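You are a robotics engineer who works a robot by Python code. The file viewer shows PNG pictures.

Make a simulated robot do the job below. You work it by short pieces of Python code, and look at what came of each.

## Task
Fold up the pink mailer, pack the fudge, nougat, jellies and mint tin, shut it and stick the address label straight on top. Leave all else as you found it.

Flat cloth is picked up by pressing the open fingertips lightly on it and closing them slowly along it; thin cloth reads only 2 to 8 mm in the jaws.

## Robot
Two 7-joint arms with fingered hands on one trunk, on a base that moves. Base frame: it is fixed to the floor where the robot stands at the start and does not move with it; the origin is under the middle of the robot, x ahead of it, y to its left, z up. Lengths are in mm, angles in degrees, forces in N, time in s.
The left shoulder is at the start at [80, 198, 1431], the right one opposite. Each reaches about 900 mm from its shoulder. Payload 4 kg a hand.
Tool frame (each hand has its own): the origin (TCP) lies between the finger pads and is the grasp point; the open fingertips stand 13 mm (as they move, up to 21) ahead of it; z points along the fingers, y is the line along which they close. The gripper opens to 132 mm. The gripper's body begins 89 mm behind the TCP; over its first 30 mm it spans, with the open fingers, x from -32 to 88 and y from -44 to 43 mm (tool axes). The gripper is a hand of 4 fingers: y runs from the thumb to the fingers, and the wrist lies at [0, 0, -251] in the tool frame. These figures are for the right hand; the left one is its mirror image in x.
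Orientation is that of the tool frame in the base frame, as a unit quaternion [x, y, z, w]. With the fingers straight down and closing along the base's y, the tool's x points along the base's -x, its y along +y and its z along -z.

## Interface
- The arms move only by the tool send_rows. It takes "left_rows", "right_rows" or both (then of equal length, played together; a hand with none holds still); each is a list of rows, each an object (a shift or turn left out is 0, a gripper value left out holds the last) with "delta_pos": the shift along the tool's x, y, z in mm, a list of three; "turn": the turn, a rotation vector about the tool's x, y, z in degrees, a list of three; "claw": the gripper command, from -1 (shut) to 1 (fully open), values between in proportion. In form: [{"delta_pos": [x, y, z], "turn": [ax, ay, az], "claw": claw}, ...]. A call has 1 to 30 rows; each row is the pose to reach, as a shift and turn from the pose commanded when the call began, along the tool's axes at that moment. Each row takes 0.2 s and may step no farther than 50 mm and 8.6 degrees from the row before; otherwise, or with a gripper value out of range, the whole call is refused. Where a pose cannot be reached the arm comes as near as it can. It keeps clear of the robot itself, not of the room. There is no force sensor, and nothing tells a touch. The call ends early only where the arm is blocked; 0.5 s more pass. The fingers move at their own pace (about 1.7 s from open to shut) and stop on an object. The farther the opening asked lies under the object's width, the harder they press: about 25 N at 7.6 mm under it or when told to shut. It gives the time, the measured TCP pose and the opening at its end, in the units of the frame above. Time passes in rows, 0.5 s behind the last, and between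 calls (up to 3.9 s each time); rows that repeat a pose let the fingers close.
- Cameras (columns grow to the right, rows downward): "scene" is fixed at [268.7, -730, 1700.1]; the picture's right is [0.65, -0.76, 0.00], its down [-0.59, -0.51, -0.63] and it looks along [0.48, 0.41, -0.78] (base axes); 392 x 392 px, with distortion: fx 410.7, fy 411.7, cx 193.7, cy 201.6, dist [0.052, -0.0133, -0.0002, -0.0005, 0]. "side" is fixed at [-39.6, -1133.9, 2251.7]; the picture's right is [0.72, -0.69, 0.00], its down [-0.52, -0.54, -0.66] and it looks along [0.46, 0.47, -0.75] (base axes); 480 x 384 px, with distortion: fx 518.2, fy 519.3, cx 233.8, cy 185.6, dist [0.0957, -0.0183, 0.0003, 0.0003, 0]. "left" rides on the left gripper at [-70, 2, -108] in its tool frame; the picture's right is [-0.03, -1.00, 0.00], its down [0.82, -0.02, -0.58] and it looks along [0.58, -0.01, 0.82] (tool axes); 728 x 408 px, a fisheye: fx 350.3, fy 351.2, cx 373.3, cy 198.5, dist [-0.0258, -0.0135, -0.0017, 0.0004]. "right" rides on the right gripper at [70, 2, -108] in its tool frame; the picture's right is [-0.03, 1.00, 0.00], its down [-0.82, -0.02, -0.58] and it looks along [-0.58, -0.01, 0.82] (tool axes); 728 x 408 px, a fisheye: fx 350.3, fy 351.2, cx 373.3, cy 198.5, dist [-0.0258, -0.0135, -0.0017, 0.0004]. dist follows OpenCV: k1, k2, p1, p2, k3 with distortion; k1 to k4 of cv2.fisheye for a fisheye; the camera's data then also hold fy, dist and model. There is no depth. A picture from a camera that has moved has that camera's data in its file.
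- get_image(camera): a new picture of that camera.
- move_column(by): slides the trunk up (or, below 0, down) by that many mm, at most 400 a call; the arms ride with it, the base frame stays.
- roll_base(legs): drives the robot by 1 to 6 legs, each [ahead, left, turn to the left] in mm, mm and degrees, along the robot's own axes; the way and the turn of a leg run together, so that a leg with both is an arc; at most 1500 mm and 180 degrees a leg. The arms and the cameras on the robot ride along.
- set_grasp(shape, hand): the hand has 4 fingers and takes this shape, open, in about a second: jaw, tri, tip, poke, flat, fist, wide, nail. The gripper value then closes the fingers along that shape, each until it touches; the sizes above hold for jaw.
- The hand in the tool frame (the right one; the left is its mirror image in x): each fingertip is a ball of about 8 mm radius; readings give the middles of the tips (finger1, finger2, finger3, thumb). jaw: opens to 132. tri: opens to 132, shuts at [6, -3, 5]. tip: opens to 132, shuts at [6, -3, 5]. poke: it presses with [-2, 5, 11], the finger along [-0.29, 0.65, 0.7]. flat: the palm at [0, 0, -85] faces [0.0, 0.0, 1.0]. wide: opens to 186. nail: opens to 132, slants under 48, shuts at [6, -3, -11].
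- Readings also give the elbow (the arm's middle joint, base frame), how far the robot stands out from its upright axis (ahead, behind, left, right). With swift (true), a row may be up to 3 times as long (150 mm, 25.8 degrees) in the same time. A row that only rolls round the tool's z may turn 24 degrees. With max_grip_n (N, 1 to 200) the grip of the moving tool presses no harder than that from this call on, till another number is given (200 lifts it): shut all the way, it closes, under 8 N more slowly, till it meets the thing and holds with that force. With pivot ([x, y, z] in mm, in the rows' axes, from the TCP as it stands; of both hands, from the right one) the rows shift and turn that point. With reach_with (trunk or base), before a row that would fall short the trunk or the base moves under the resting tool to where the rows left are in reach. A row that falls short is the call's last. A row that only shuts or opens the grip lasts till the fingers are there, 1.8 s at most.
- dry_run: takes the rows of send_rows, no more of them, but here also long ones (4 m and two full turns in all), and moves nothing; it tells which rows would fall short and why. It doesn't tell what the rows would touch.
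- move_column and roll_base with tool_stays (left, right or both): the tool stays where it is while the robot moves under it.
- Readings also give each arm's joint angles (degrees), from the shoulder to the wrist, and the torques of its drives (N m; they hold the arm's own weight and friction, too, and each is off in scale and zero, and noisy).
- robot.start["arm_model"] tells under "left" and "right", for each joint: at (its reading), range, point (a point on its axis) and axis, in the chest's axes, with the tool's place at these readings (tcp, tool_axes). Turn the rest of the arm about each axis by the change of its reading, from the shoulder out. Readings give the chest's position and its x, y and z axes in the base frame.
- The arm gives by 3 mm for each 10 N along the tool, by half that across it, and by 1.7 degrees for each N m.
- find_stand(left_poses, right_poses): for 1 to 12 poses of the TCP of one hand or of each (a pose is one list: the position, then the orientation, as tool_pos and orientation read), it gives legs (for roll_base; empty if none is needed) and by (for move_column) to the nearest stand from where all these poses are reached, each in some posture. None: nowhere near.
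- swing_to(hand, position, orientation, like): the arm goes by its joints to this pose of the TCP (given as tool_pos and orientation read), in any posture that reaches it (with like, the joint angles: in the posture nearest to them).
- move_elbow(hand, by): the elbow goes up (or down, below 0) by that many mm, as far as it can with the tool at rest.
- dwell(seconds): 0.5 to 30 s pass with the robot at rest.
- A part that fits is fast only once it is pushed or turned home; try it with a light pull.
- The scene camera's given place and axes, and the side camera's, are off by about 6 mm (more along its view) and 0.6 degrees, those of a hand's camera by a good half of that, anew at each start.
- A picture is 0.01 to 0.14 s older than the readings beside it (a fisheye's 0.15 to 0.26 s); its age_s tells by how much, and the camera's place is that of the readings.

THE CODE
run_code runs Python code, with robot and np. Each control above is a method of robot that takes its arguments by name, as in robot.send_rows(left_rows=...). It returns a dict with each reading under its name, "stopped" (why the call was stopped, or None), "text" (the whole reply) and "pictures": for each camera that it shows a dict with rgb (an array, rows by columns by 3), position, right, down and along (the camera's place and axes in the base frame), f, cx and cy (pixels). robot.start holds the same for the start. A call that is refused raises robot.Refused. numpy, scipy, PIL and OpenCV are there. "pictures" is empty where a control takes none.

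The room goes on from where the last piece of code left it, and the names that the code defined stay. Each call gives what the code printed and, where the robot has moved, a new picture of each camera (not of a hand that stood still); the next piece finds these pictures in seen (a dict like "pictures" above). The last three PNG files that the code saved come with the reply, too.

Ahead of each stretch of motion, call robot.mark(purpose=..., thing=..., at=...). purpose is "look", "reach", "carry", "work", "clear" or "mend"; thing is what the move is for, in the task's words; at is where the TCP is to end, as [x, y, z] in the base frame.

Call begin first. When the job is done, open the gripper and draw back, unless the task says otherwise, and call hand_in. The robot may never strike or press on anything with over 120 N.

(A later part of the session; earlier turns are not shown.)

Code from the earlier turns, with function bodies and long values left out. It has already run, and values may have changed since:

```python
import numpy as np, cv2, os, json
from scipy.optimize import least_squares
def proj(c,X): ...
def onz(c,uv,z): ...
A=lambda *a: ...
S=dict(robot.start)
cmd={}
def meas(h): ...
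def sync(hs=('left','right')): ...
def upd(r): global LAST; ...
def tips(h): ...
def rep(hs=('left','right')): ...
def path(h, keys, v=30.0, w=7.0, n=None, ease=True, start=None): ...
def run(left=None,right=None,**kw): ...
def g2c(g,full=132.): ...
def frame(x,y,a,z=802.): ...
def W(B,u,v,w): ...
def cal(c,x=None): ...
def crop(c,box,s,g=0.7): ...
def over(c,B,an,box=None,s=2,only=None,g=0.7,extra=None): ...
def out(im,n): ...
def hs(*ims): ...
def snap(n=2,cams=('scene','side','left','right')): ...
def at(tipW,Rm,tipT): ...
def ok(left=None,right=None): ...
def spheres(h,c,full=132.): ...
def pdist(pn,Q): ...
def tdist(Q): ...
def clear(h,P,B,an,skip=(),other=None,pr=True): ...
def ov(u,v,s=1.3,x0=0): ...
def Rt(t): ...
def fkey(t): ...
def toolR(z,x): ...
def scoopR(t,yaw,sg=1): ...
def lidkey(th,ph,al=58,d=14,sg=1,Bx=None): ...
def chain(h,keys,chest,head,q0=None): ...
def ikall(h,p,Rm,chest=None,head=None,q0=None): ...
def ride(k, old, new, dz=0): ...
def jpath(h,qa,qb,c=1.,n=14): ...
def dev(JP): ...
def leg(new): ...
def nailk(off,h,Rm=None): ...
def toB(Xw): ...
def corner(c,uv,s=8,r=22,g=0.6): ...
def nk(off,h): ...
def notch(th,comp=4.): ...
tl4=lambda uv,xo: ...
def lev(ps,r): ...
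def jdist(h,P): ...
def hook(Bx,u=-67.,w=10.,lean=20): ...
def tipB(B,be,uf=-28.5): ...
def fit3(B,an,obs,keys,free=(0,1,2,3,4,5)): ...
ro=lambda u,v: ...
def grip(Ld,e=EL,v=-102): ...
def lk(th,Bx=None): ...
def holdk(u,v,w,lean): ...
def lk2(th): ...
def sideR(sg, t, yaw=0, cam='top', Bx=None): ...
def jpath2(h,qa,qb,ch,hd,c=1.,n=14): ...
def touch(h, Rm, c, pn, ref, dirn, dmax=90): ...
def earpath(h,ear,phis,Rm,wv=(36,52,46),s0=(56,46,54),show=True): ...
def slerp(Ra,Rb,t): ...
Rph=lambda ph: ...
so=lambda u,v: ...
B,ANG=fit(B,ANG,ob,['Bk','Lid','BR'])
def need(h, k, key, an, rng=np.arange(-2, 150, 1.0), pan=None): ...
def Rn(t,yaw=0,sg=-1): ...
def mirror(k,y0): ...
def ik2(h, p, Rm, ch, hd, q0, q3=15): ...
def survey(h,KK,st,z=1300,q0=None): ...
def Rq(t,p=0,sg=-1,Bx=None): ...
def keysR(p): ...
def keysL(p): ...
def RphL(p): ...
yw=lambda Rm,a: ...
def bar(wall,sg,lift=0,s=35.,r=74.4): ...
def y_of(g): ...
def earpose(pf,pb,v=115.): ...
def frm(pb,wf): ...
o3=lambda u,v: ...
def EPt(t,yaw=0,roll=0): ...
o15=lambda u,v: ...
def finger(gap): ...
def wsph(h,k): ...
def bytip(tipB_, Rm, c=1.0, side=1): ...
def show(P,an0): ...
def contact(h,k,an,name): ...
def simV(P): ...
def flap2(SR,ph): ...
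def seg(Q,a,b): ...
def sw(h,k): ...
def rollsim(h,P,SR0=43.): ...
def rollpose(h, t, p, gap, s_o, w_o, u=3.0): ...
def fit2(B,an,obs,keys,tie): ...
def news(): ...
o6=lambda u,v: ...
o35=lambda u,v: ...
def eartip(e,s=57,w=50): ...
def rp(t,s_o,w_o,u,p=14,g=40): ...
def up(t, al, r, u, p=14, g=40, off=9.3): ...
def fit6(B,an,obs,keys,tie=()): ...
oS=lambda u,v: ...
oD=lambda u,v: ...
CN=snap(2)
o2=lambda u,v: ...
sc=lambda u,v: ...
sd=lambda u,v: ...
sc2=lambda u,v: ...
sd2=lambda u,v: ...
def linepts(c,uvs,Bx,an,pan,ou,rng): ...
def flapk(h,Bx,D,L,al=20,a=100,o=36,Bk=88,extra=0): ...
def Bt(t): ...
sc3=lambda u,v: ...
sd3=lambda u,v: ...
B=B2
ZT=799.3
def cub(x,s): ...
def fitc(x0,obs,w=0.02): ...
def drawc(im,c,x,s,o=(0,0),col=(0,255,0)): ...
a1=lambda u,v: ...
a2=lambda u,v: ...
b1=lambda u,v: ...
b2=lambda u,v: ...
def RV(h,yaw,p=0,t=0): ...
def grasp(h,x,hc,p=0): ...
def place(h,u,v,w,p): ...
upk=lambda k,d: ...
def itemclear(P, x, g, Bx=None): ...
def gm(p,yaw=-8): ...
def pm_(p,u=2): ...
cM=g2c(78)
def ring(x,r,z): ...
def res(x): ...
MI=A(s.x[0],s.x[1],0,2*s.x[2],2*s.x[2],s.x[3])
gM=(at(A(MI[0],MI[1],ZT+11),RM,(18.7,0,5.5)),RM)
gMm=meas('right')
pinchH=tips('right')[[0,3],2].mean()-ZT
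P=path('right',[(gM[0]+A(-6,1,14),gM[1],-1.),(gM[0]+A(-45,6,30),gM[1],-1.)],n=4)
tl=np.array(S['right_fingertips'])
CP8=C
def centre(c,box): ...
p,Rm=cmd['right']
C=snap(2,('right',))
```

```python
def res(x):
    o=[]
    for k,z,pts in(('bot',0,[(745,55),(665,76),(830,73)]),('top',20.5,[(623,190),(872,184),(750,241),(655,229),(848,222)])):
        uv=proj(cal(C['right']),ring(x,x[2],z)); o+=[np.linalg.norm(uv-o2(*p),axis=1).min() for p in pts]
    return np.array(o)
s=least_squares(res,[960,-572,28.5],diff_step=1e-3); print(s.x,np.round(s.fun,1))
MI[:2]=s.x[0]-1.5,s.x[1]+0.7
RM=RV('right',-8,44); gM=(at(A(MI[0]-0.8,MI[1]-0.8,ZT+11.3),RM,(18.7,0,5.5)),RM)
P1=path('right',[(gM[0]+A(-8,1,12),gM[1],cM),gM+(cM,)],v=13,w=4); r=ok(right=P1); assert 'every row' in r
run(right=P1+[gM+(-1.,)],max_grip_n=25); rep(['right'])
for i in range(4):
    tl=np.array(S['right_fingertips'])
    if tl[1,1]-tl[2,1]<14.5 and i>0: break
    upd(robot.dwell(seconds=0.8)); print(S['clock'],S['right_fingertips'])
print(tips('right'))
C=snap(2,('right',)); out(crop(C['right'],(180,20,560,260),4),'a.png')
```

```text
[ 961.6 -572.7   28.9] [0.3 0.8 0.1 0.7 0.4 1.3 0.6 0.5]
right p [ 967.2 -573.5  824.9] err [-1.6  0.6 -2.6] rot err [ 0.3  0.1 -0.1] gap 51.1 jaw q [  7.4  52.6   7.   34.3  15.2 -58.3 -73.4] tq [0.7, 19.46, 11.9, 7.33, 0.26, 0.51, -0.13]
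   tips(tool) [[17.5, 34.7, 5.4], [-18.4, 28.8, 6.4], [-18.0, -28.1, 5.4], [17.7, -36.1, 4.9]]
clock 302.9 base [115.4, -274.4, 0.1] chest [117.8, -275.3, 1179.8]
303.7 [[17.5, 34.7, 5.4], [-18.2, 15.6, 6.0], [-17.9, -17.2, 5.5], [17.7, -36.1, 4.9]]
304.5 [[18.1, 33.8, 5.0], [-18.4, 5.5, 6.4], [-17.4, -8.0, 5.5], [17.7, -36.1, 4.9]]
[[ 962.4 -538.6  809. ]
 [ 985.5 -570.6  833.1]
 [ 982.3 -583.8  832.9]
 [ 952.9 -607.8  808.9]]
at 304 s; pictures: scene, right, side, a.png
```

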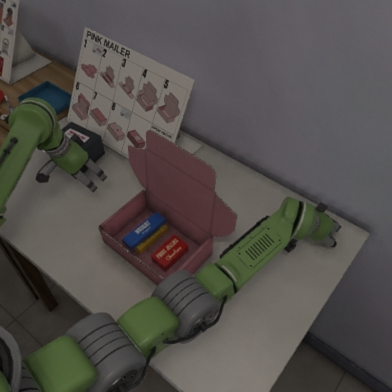

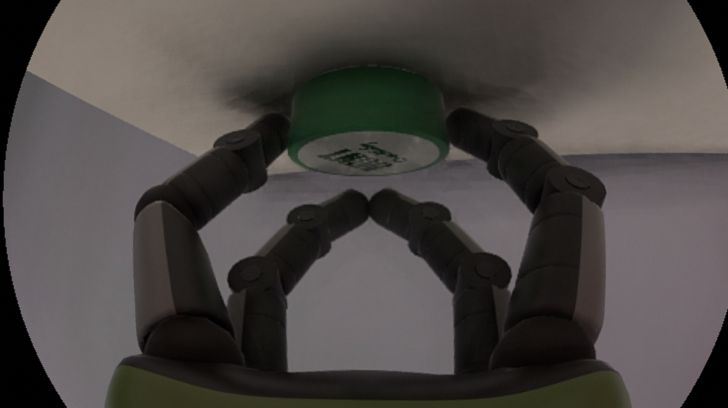

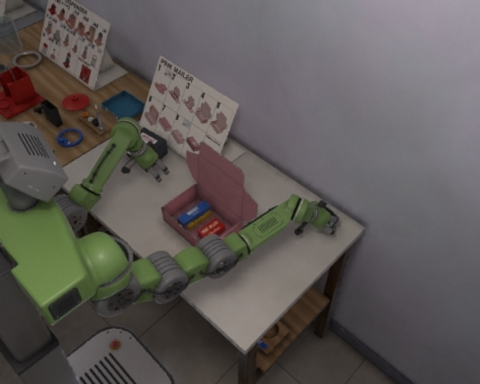

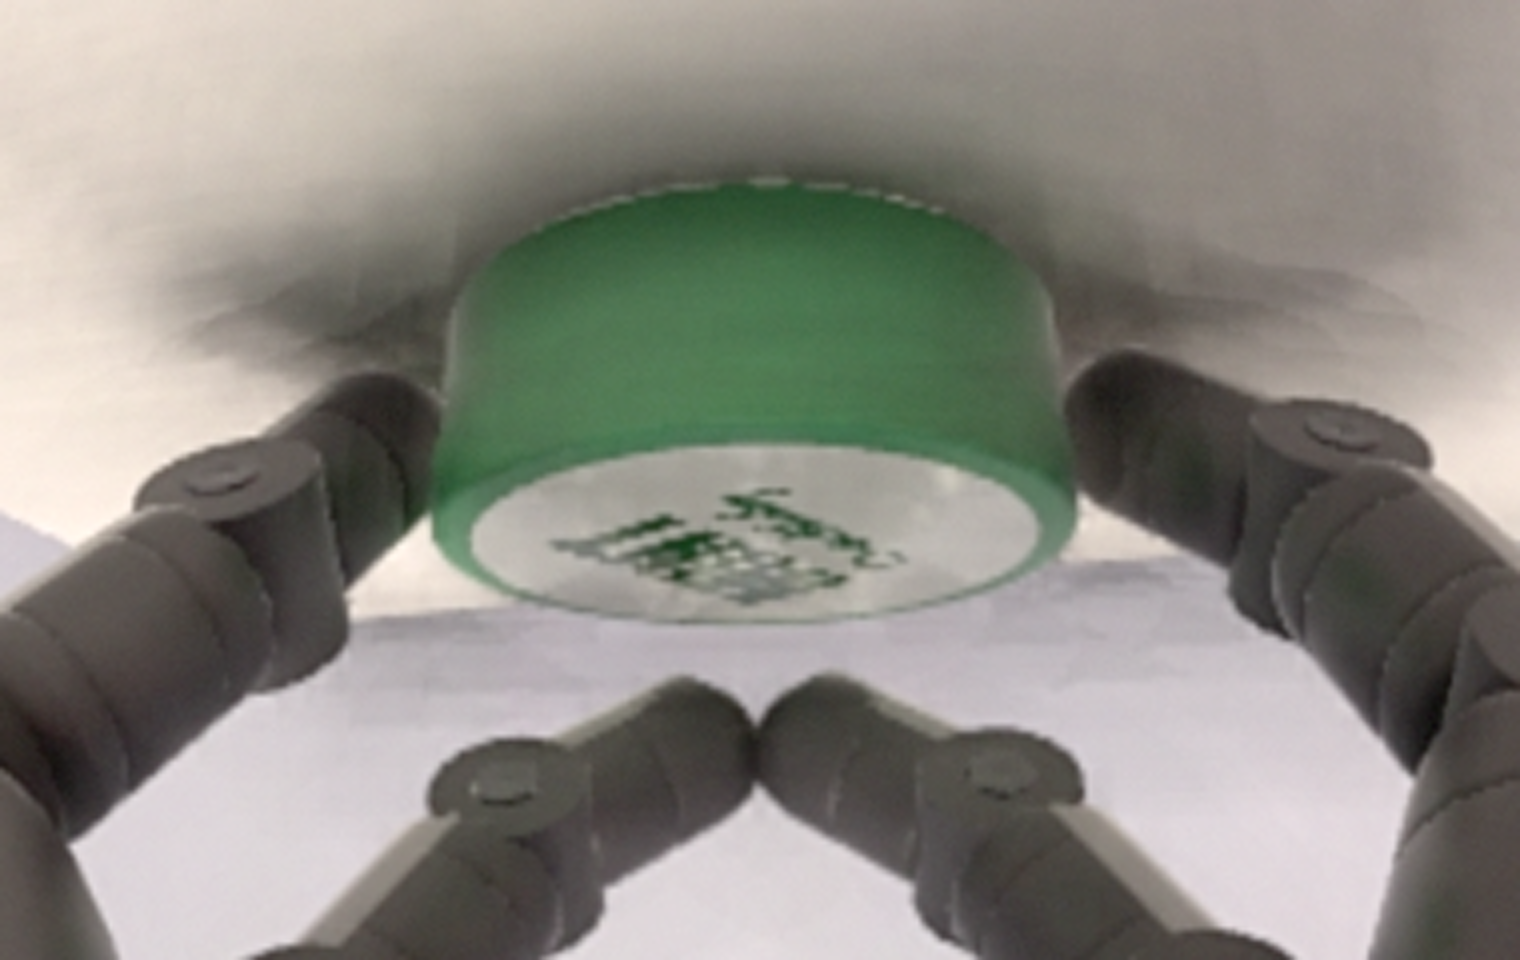

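```python
upd(robot.dwell(seconds=0.8)); print(S['clock'],S['right_fingertips'],S['right_finger_gap'])
C=snap(1,('right',)); im1=crop(C['right'],(230,20,510,260),3)
tl=np.array(S['right_fingertips']); print(tl[0,1]-tl[3,1])
gMm=meas('right'); pinchH=tips('right')[[0,3],2].mean()-ZT; print(pinchH)
if 60<tl[0,1]-tl[3,1]<69:
    robot.mark(purpose='carry',thing='mint tin',at=pm_(44)[0].tolist())
    run(right=path('right',[(gM[0]+A(-2,0,10),gM[1],-1.),(gM[0]+A(-14,2,24),gM[1],-1.)],n=4)); rep(['right'])
C=snap(1,('right',)); out(hs(im1,crop(C['right'],(230,20,510,260),3)),'a.png')
```

```text
305.3 [[17.2, 32.6, 5.1], [-17.3, 3.4, 4.9], [-18.4, -7.2, 4.1], [18.6, -35.3, 4.5]] 34.3
67.9
9.42145194415184
right p [ 955.1 -571.3  850.8] err [ 0.3  0.8 -0.7] rot err [ 0.3  0.1 -0.1] gap 34.3 jaw q [  7.3  45.6  14.1  41.5  17.9 -67.1 -70.7] tq [0.56, 20.25, 12.94, 7.91, 0.1, 0.82, -0.1]
   tips(tool) [[17.2, 32.6, 5.1], [-17.3, 3.4, 4.9], [-18.4, -7.2, 4.1], [18.6, -35.3, 4.5]]
clock 306.3 base [115.4, -274.4, 0.1] chest [117.8, -275.3, 1179.8]
at 306 s; pictures: scene, right, side, a.png
```

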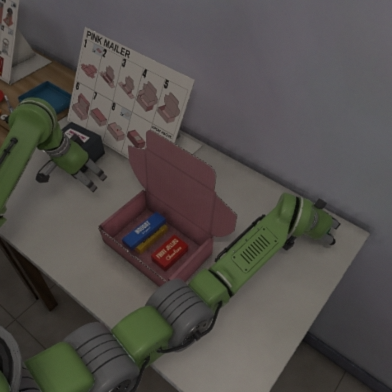

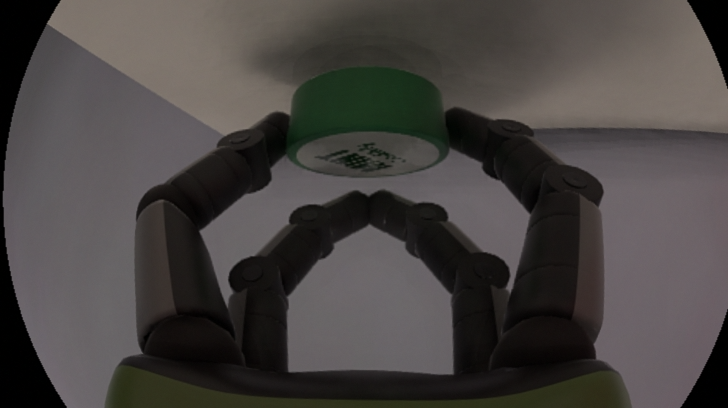

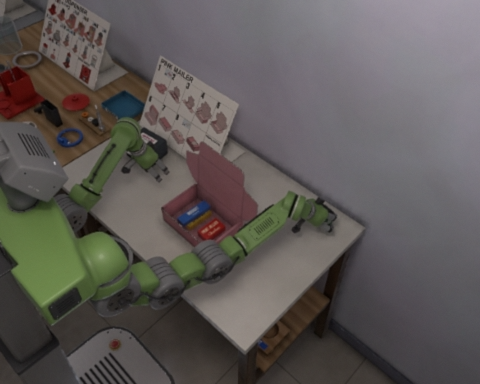

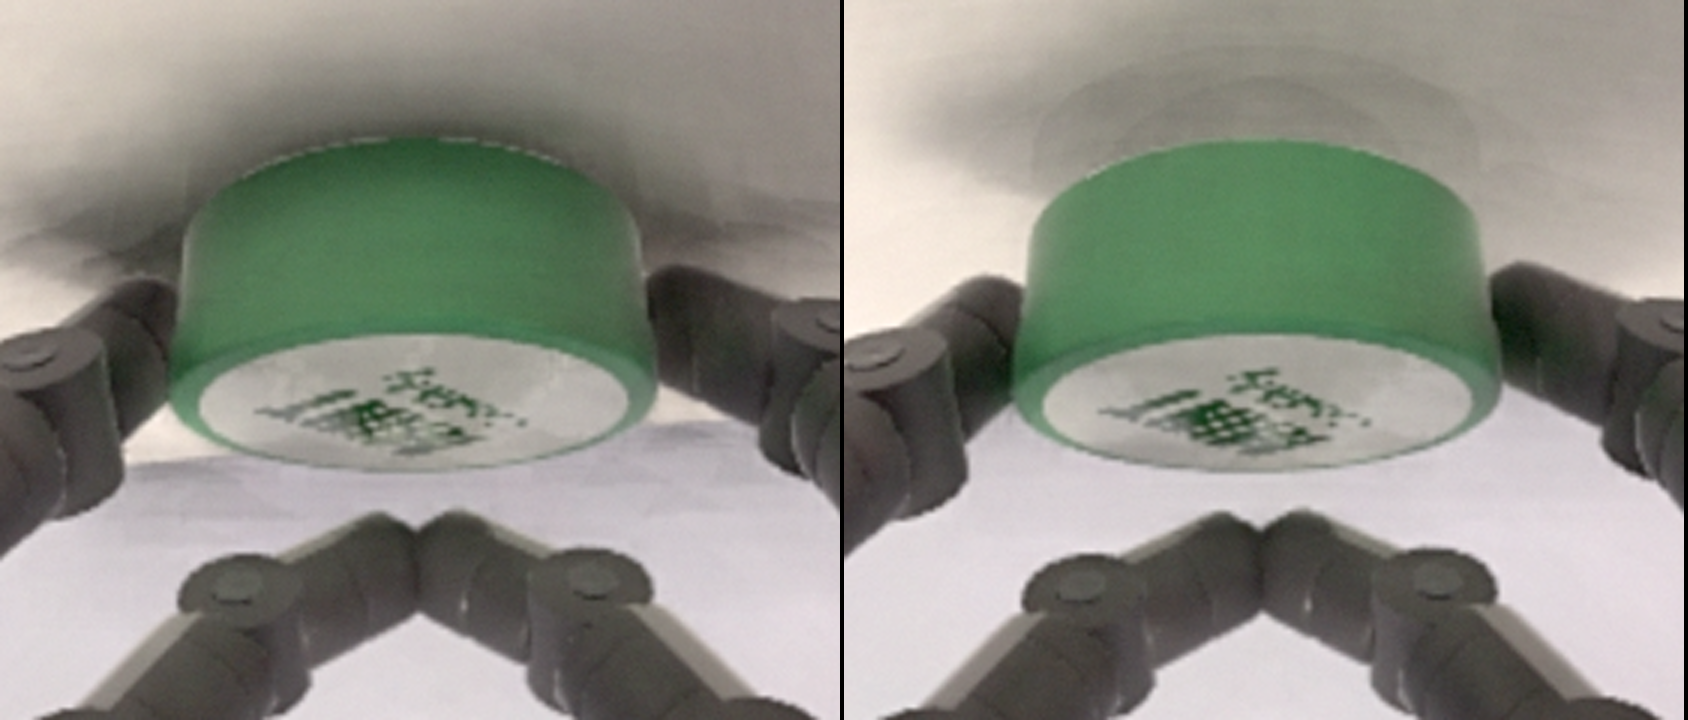

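```python
upd(robot.move_column(by=215)); sync(); rep(['right'])
tl=np.array(S['right_fingertips']); assert 60<tl[0,1]-tl[3,1]<70
RM2=RV('right',0.3,43); pinchT=(tl[0]+tl[3])/2
pM=(at(W(B,1,-40.5,23.2+9.6),RM2,pinchT),RM2)
K=[(A(800,-560,1025),RV('right',-8,44)),(A(665,-490,975),RV('right',-4,43)),(W(B,0,-85,140),RV('right',0,43)),(pM[0]+A(-2,-1,45),RM2),pM]
P=path('right',[k+(-1.,) for k in K],v=36,w=6)
print([np.round(o[0][[0,1,2,3,5]]).astype(int).tolist() for o in chain('right',[k[:2] for k in P],None,None)])
clear('right',[(a,b,g2c(54)) for a,b,c in P],B,ANG,skip=('base',)); itemclear(P,A(MI[0],MI[1],-8,58,58,21),gMm); print(ok(right=P))
clear('right',[pM+(g2c(g),) for g in(54,62,66)],B,ANG,skip=('base',))
```

```text
right p [ 956.2 -571.4 1063.5] err [0. 0. 0.] rot err [0. 0. 0.] gap 34.3 jaw q [  7.3  45.7  14.3  41.4  18.  -67.4 -70.6] tq [0.6, 19.1, 13.22, 8.45, 0.2, 0.66, -0.03]
   tips(tool) [[17.2, 32.6, 5.1], [-17.3, 3.4, 4.9], [-18.4, -7.2, 4.1], [18.6, -35.3, 4.5]]
clock 309.5 base [115.4, -274.4, 0.1] chest [118.5, -275.0, 1391.8]
[[8, 44, 15, 43, -68], [8, 37, 19, 49, -72], [8, 28, 24, 58, -77], [8, 19, 27, 65, -80], [8, 12, 30, 72, -83], [9, 5, 31, 78, -84], [9, -2, 33, 85, -85], [8, -9, 34, 91, -85], [6, -15, 34, 97, -85], [4, -20, 33, 101, -83], [0, -23, 32, 102, -81], [-5, -24, 31, 103, -80], [-12, -24, 31, 103, -79], [-18, -24, 30, 101, -79], [-23, -21, 28, 98, -77], [-27, -17, 25, 93, -74], [-28, -15, 23, 89, -68], [-28, -14, 20, 86, -64], [-28, -13, 20, 85, -63]]
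right DR:147 DR:135 DR:119 DR:109 DR:88 DR:64 DR:47 DR:41 DR:33 DR:35 DR:43 DR:52 Lid:59 TR:50 TR:35 IR:30 IR:20 IR:9 IR:8
DR:205/237 DR:185/233 DR:156/225 DR:127/217 DR:101/209 DR:80/200 DR:66/190 DR:57/179 DR:44/168 DR:39/157 DR:44/147 DR:53/139 TR:56/132 TR:46/122 TR:35/107 IR:40/82 IR:42/53 IR:42/32 IR:41/25
every row is in reach
right IR:8 IR:6 IR:5
at 309 s; pictures: scene, right, left, side
```

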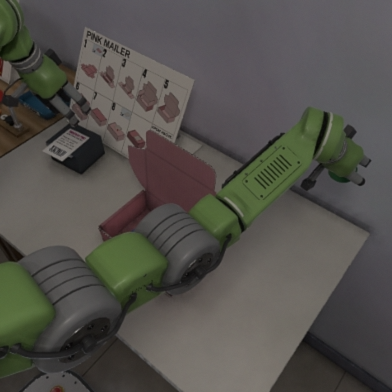

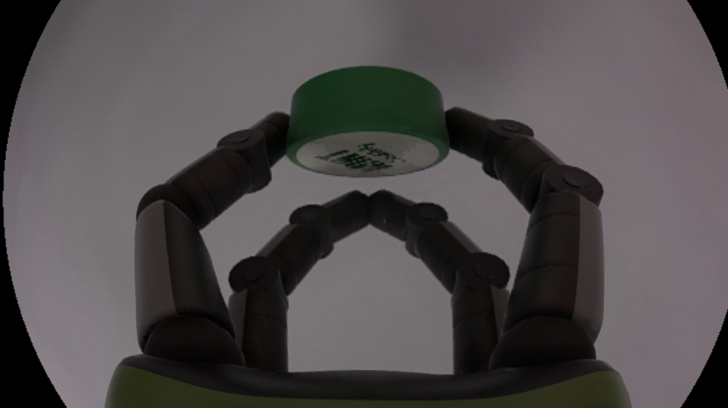

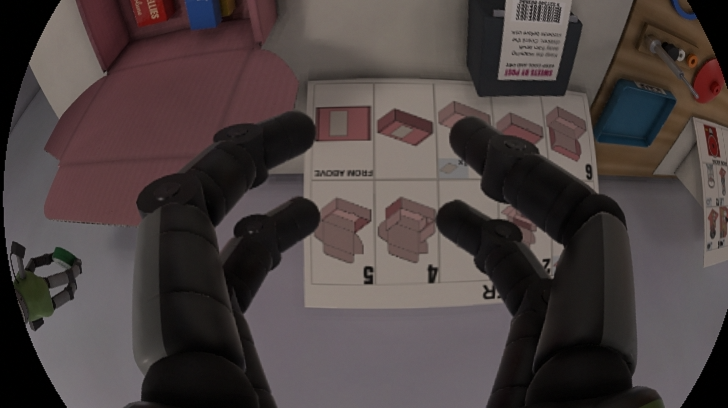

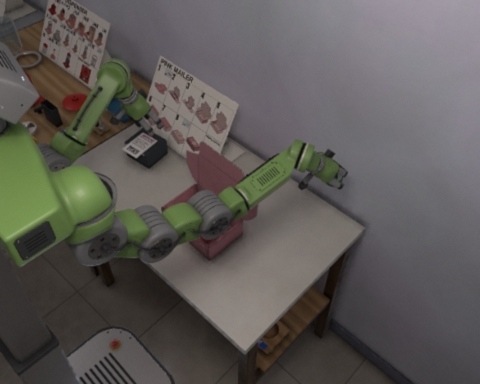

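```python
clear('right',[(a,b,g2c(54)) for a,b,c in P[-5:]],B,ANG,skip=('base','IR','TR','SR','FR','BR'))
robot.mark(purpose='carry',thing='mint tin',at=pM[0].tolist())
run(right=P); rep(['right']); print(np.round(toB(tips('right')),1))
C=snap(2); out(crop(C['right'],(0,0,728,408),2),'a.png'); out(hs(crop(C['scene'],(80,160,220,300),6),crop(C['side'],(150,165,250,265),8)),'b.png')
```

```text
right Lid:61 Lid:54 F:41 F:27 F:23
right p [ 650.8 -322.6  854. ] err [-1.2 -0.6  3.7] rot err [-0.3 -0.1  0.3] gap 34.1 jaw q [-27.6 -15.6  24.1  82.   -6.4 -62.1 -38.5] tq [0.86, 4.84, 6.27, 5.27, 0.31, 0.13, -0.22]
   tips(tool) [[17.2, 32.6, 5.1], [-17.7, 2.7, 4.4], [-18.4, -7.2, 4.1], [17.6, -33.8, 4.2]]
clock 313.7 base [115.4, -274.4, 0.1] chest [114.3, -275.0, 1393.3]
[[  0.3  -7.3  36.6]
 [ 25.5 -36.9  61.1]
 [ 25.9 -46.8  61.8]
 [ -0.2 -73.7  37.3]]
at 314 s; pictures: scene, right, side, a.png, b.png
```

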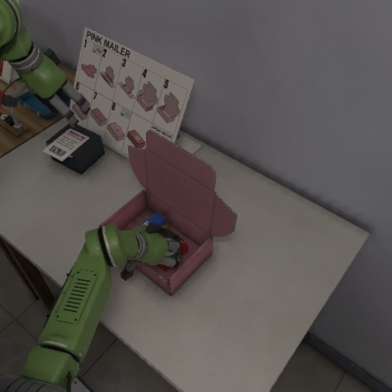

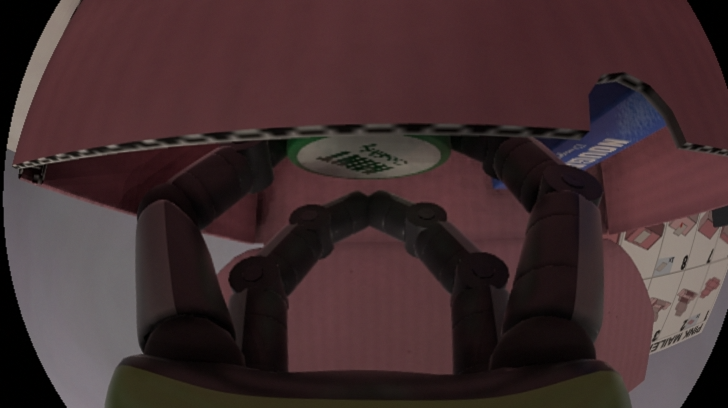

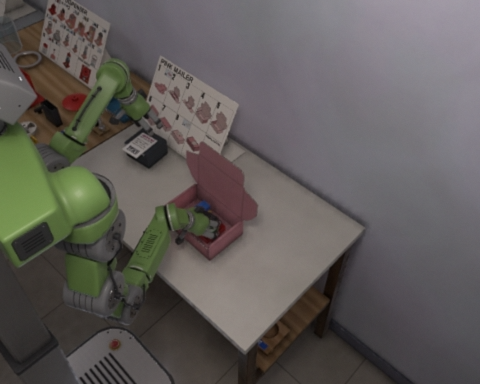

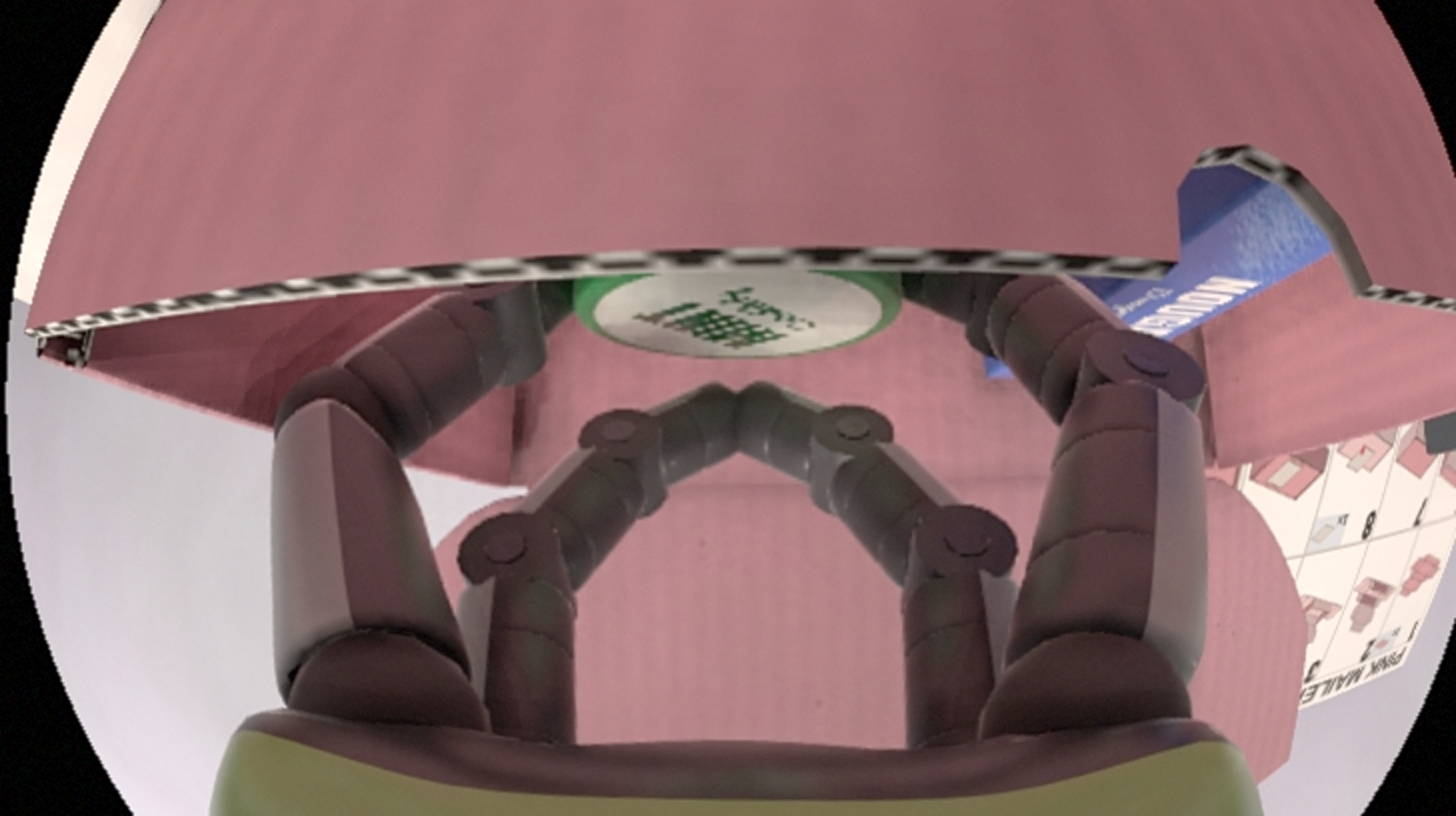

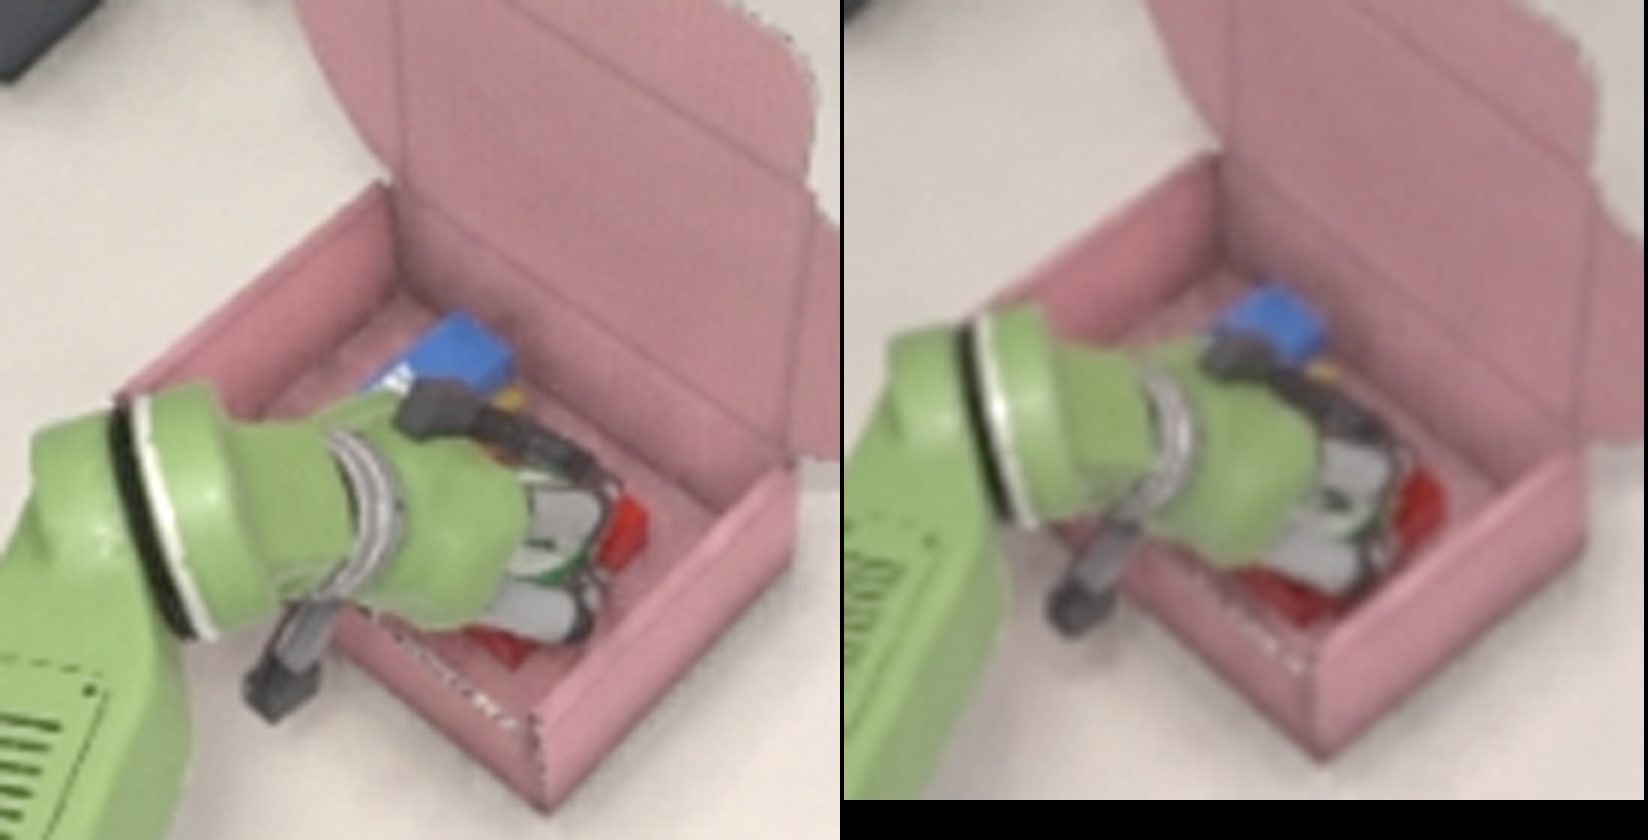

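```python
def fk_(h,D,th,back=0,extra=0,al=20,a=109,o=35,Bx=None):
    p,Rm=flapk(h,Bx or B,D,th+90-ANG['Bk'],al,a,o,ANG['Bk'],extra); return (p-back*Rm[:,2],Rm)
th0=ANG['Bk']-90
c66=g2c(66); cR=g2c(32); cL=g2c(32,186.)
p,Rm=cmd['right']; p=p+A(0,0,3.5)
preR=fk_('right',0,th0,58); preL=fk_('left',0,th0,58)
KR=[(p+A(-4,0,45),RV('right',0,41)),(W(B,-5,-70,150),slerp(RV('right',0,38),preR[1],0.15)),(W(B,25,-160,240),slerp(RV('right',0,38),preR[1],0.62)),(fk_('right',0,th0,80)[0]+A(-22,0,0),slerp(RV('right',0,38),preR[1],0.93)),preR]
PR=path('right',[k+(c66,) for k in KR],v=35,w=7.5,start=(p,Rm,c66))
PR=[(a,b,c66 if i<6 else cR) for i,(a,b,c) in enumerate(PR)]
KL=[(fk_('left',0,th0,100)[0]+A(-15,0,0),slerp(cmd['left'][1],preL[1],0.8),cL),preL+(cL,)]
PL=path('left',KL,n=len(PR)); PL=[(a,b,cL) for a,b,c in PL]
clear('right',PR,B,ANG,skip=('base',)); clear('left',PL,B,ANG); print(ok(left=PL,right=PR))
for h,P in(('left',PL),('right',PR)): print([np.round(o[0][[0,1,2,3,5,6]]).astype(int).tolist() for o in chain(h,[k[:2] for k in P[::3]],None,None)])
seq=[(0,th0,0),(25,th0,5),(50,th0,8),(75,th0,11),(97,th0,13),(97,10,13),(97,25,13),(97,37,13),(97,48,13)]
KK={h:[fk_(h,D,t,extra=e)+(-1.,) for D,t,e in seq] for h in('left','right')}
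print(ok(left=[PL[-1]]+KK['left'],right=[PR[-1]]+KK['right']))
for h in('left','right'):
    print([clear(h,[k],B,{**ANG,'DL':D,'DR':D,'Lid':t-th0},skip=('DL','DR'),other=[k2],pr=False)[0] for k,k2,(D,t,e) in zip(KK[h],KK['left' if h=='right' else 'right'],seq)])
    print([np.round(o[0][[0,1,2,3,5,6]]).astype(int).tolist() for o in chain(h,[k[:2] for k in (PL if h=='left' else PR)[::3]+KK[h]],None,None)][-9:])
```

```text
right IR:8 IR:19 IR:28 TR:41 DR:58 DR:54 DR:56 DR:51 DR:50 DR:51 DR:51 DR:49 DR:48 Tk:45 Tk:42 DR:34 DR:31
left Tk:138 Tk:132 Tk:123 Tk:114 Tk:106 Tk:97 Tk:89 Tk:82 Tk:74 Tk:67 Tk:61 Tk:55 Tk:49 Tk:45 DL:41 DL:33 DL:31
every row is in reach
[[5, -26, 94, 57, -133, -46], [6, -17, 89, 51, -135, -60], [7, -5, 81, 44, -137, -75], [7, 7, 71, 38, -139, -90], [6, 19, 59, 33, -141, -106], [4, 30, 43, 30, -139, -123]]
[[-27, -15, 25, 82, -64, -39], [-20, -22, 36, 93, -84, -55], [-3, -20, 45, 93, -107, -80], [7, -9, 53, 77, -131, -91], [9, 8, 52, 56, -147, -100], [6, 33, 33, 42, -148, -117]]
every row is in reach
['Lid:9', 'Lid:8', 'Lid:8', 'Lid:7', 'Lid:7', 'Lid:7', 'Lid:7', 'Lid:7', 'Lid:7']
[[2, 30, 35, 33, -129, -131], [1, 12, 48, 46, -123, -103], [-4, 0, 55, 54, -118, -76], [-11, -4, 58, 55, -116, -45], [-17, -1, 59, 49, -118, -16], [-20, -19, 58, 70, -102, -19], [-25, -31, 51, 83, -79, -18], [-30, -35, 42, 87, -61, -8], [-34, -33, 31, 87, -51, 12]]
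['Lid:9', 'Lid:8', 'Lid:8', 'Lid:7', 'Lid:7', 'Lid:7', 'Lid:7', 'Lid:7', 'Lid:7']
[[4, 34, 23, 44, -135, -129], [3, 17, 34, 58, -130, -100], [-1, 7, 40, 67, -125, -74], [-8, 2, 43, 69, -123, -44], [-14, 4, 44, 64, -125, -15], [-18, -12, 42, 84, -107, -21], [-22, -24, 35, 96, -82, -23], [-26, -29, 27, 99, -61, -15], [-30, -28, 17, 97, -47, 5]]
at 314 s; pictures: scene, side
```

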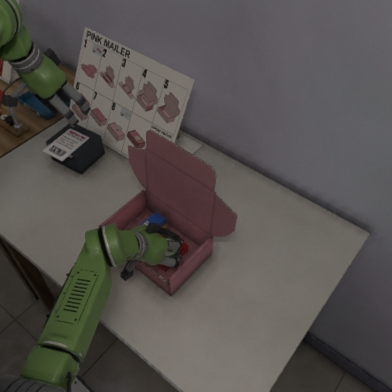

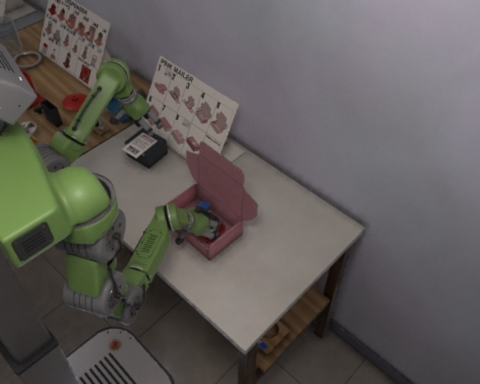

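```python
robot.mark(purpose='clear',thing='mint tin',at=W(B,-5,-70,150).tolist())
p0=cmd['right'][0]+A(0,0,2.5)
run(right=[(p0,Rm,-1.),(p0,Rm,c66)]); print(S['right_fingertips'])
tl=np.array(S['right_fingertips'])
if tl[0,1]-tl[3,1]<76:
    upd(robot.dwell(seconds=0.5)); tl=np.array(S['right_fingertips']); print(tl)
assert tl[0,1]-tl[3,1]>76
robot.mark(purpose='reach',thing='side flaps of the lid of the pink mailer',at=preR[0].tolist())
run(left=PL,right=PR); rep()
C=snap(2)
out(over(C['right'],B,ANG,s=2,extra=tips('right')),'a.png'); out(over(C['left'],B,ANG,s=2,extra=tips('left')),'b.png')
out(hs(over(C['scene'],B,ANG,(80,110,260,300),5),over(C['side'],B,ANG,(150,125,280,265),7)),'c.png')
```

```text
[[17.9, 41.8, 5.3], [-17.6, 41.5, 5.3], [-18.2, -41.0, 4.6], [17.6, -43.0, 5.2]]
left p [ 736.6 -122.2 1037.2] err [ 0.2 -2.1  1.2] rot err [-0.5 -0.2  0.1] gap 32.0 wide q [   4.5   29.7   42.4   33.1   76.5 -141.4 -121.9] tq [0.95, 16.37, 8.56, 3.97, 0.44, 0.26, -0.01]
   tips(tool) [[-17.4, 23.8, 5.2], [18.2, 23.0, 4.7], [17.8, -22.8, 4.7], [-17.8, -23.9, 4.9]]
right p [ 736.2 -444.6 1039.1] err [-1.8  0.2  3.1] rot err [-0.2 -0.   0. ] gap 31.6 jaw q [   5.9   31.6   36.7   38.9   80.3 -147.1 -118.9] tq [1.25, 17.21, 11.76, 6.71, 0.53, 0.24, -0.12]
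   tips(tool) [[18.2, 23.5, 5.2], [-17.6, 23.8, 5.0], [-18.0, -24.2, 5.0], [18.3, -23.9, 5.5]]
clock 319.6 base [115.4, -274.4, 0.1] chest [118.0, -275.9, 1391.6]
at 320 s; pictures: scene, right, left, side, a.png, b.png, c.png
```

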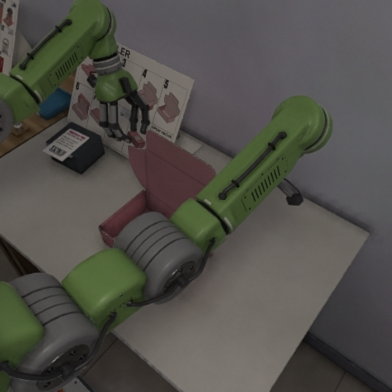

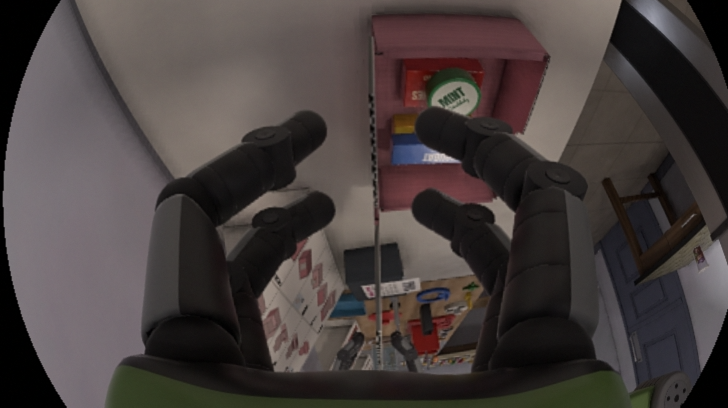

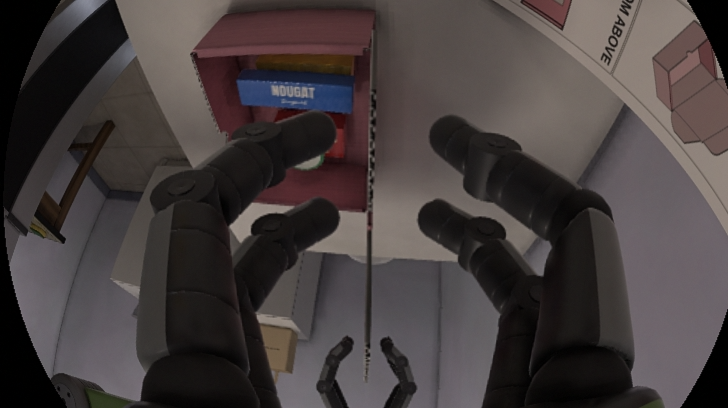

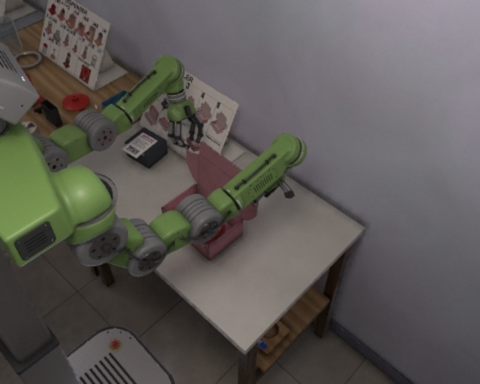

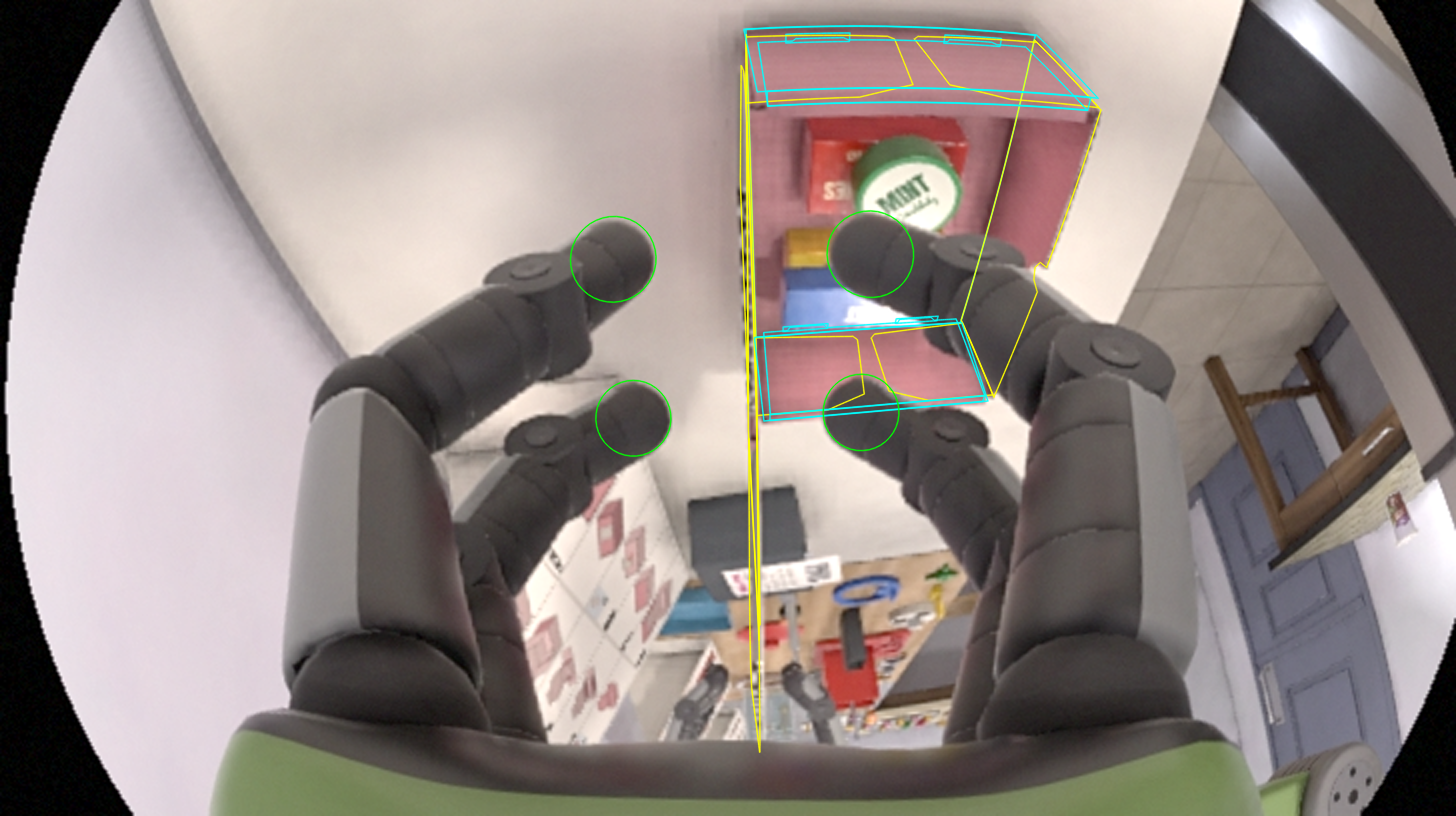

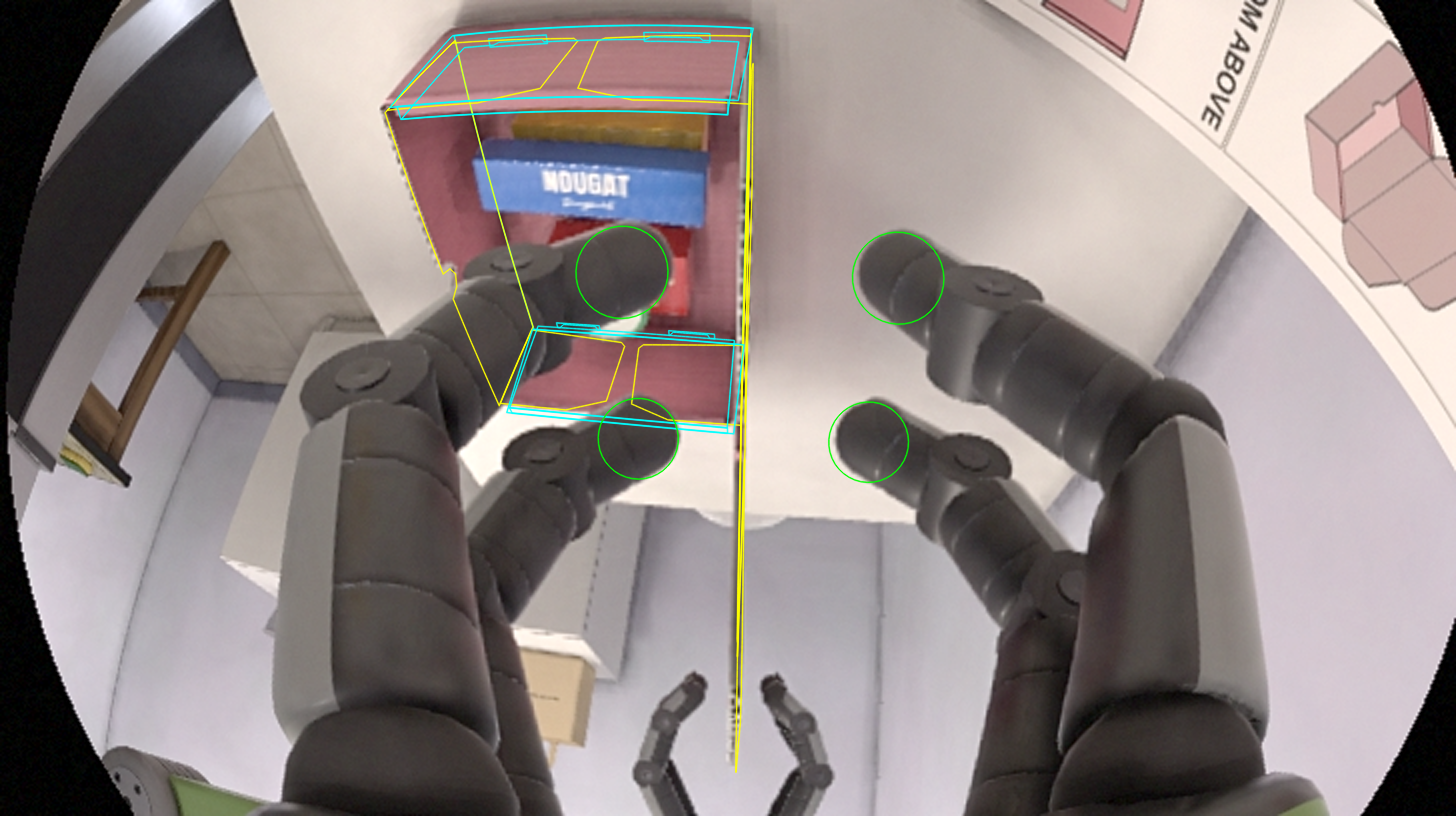

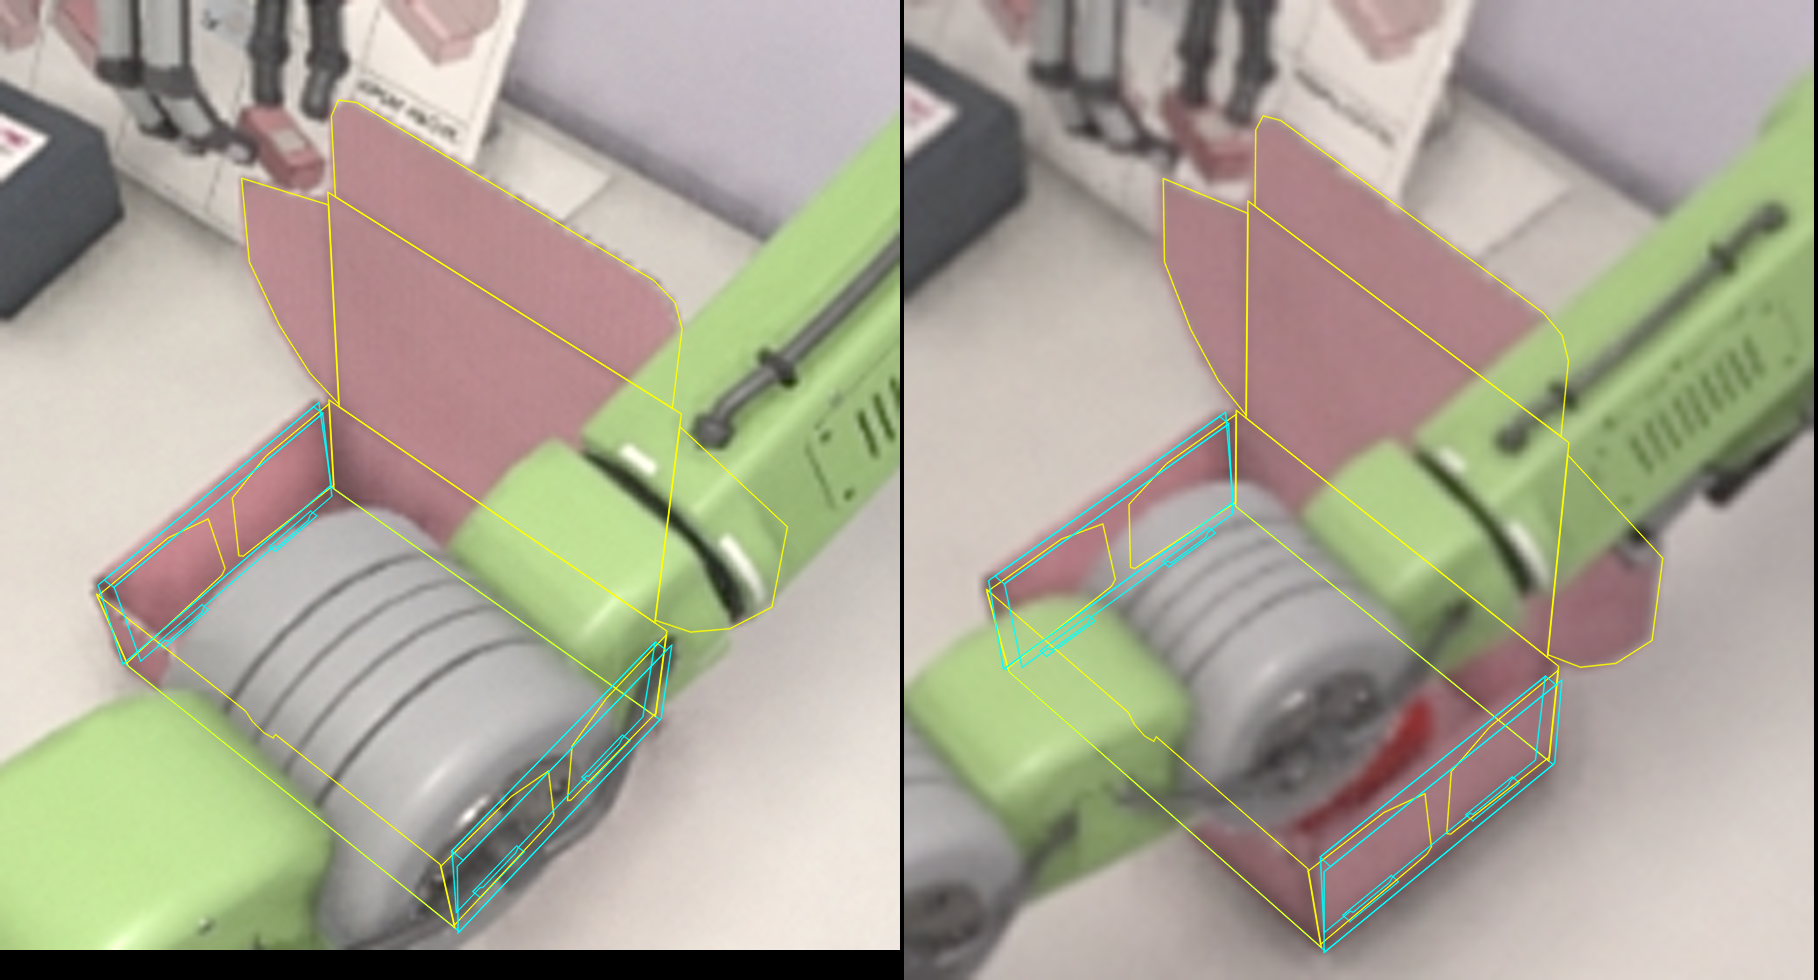

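```python
CP9=C
B=frame(640.6,-281.0,0.45,801.8)
oL=A(-1.2,0,-0.5); oR=A(0.8,0,-1.5)
def KF(h,D,th,back=0,extra=0,c=-1.):
    p,Rm=fk_(h,D,th,back,extra); return (p+(oL if h=='left' else oR)*np.cos(np.radians(min(D,90))),Rm,c)
PL=path('left',[KF('left',0,th0,c=cL)],n=5); PR=path('right',[KF('right',0,th0,c=cR)],n=5)
robot.mark(purpose='reach',thing='side flaps of the lid of the pink mailer',at=PR[-1][0].tolist())
run(left=PL+[KF('left',0,th0)],right=PR+[KF('right',0,th0)],max_grip_n=30); rep()
C=snap(2)
out(over(C['right'],B,ANG,s=2,extra=tips('right')),'a.png'); out(over(C['left'],B,ANG,s=2,extra=tips('left')),'b.png')
out(hs(over(C['scene'],B,ANG,(80,110,260,300),5),over(C['side'],B,ANG,(150,125,280,265),7)),'c.png')
```

```text
left p [ 729.6 -140.2  983.1] err [-0.6 -2.4  2. ] rot err [-0.6 -0.1 -0.1] gap 0.1 wide q [   2.6   27.7   35.2   37.9   69.7 -132.4 -128.2] tq [1.66, 15.63, 8.61, 3.85, 0.31, -0.1, 0.17]
   tips(tool) [[-17.7, 7.1, 4.8], [17.5, 6.7, 3.8], [18.3, -5.9, 4.6], [-17.6, -4.8, 3.8]]
right p [ 733.  -422.4  984.1] err [-1.4  0.4  4. ] rot err [-0.1  0.2  0.2] gap 0.5 jaw q [   3.7   31.    27.6   43.7   71.7 -136.3 -126.8] tq [1.09, 17.3, 12.4, 7.67, 0.43, 0.06, -0.04]
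   tips(tool) [[17.0, 5.9, 3.6], [-17.4, 5.6, 4.3], [-18.5, -6.5, 3.9], [17.1, -6.2, 3.8]]
clock 323.4 base [115.4, -274.4, 0.1] chest [118.5, -275.2, 1391.9]
at 323 s; pictures: scene, right, left, side, a.png, b.png, c.png
```

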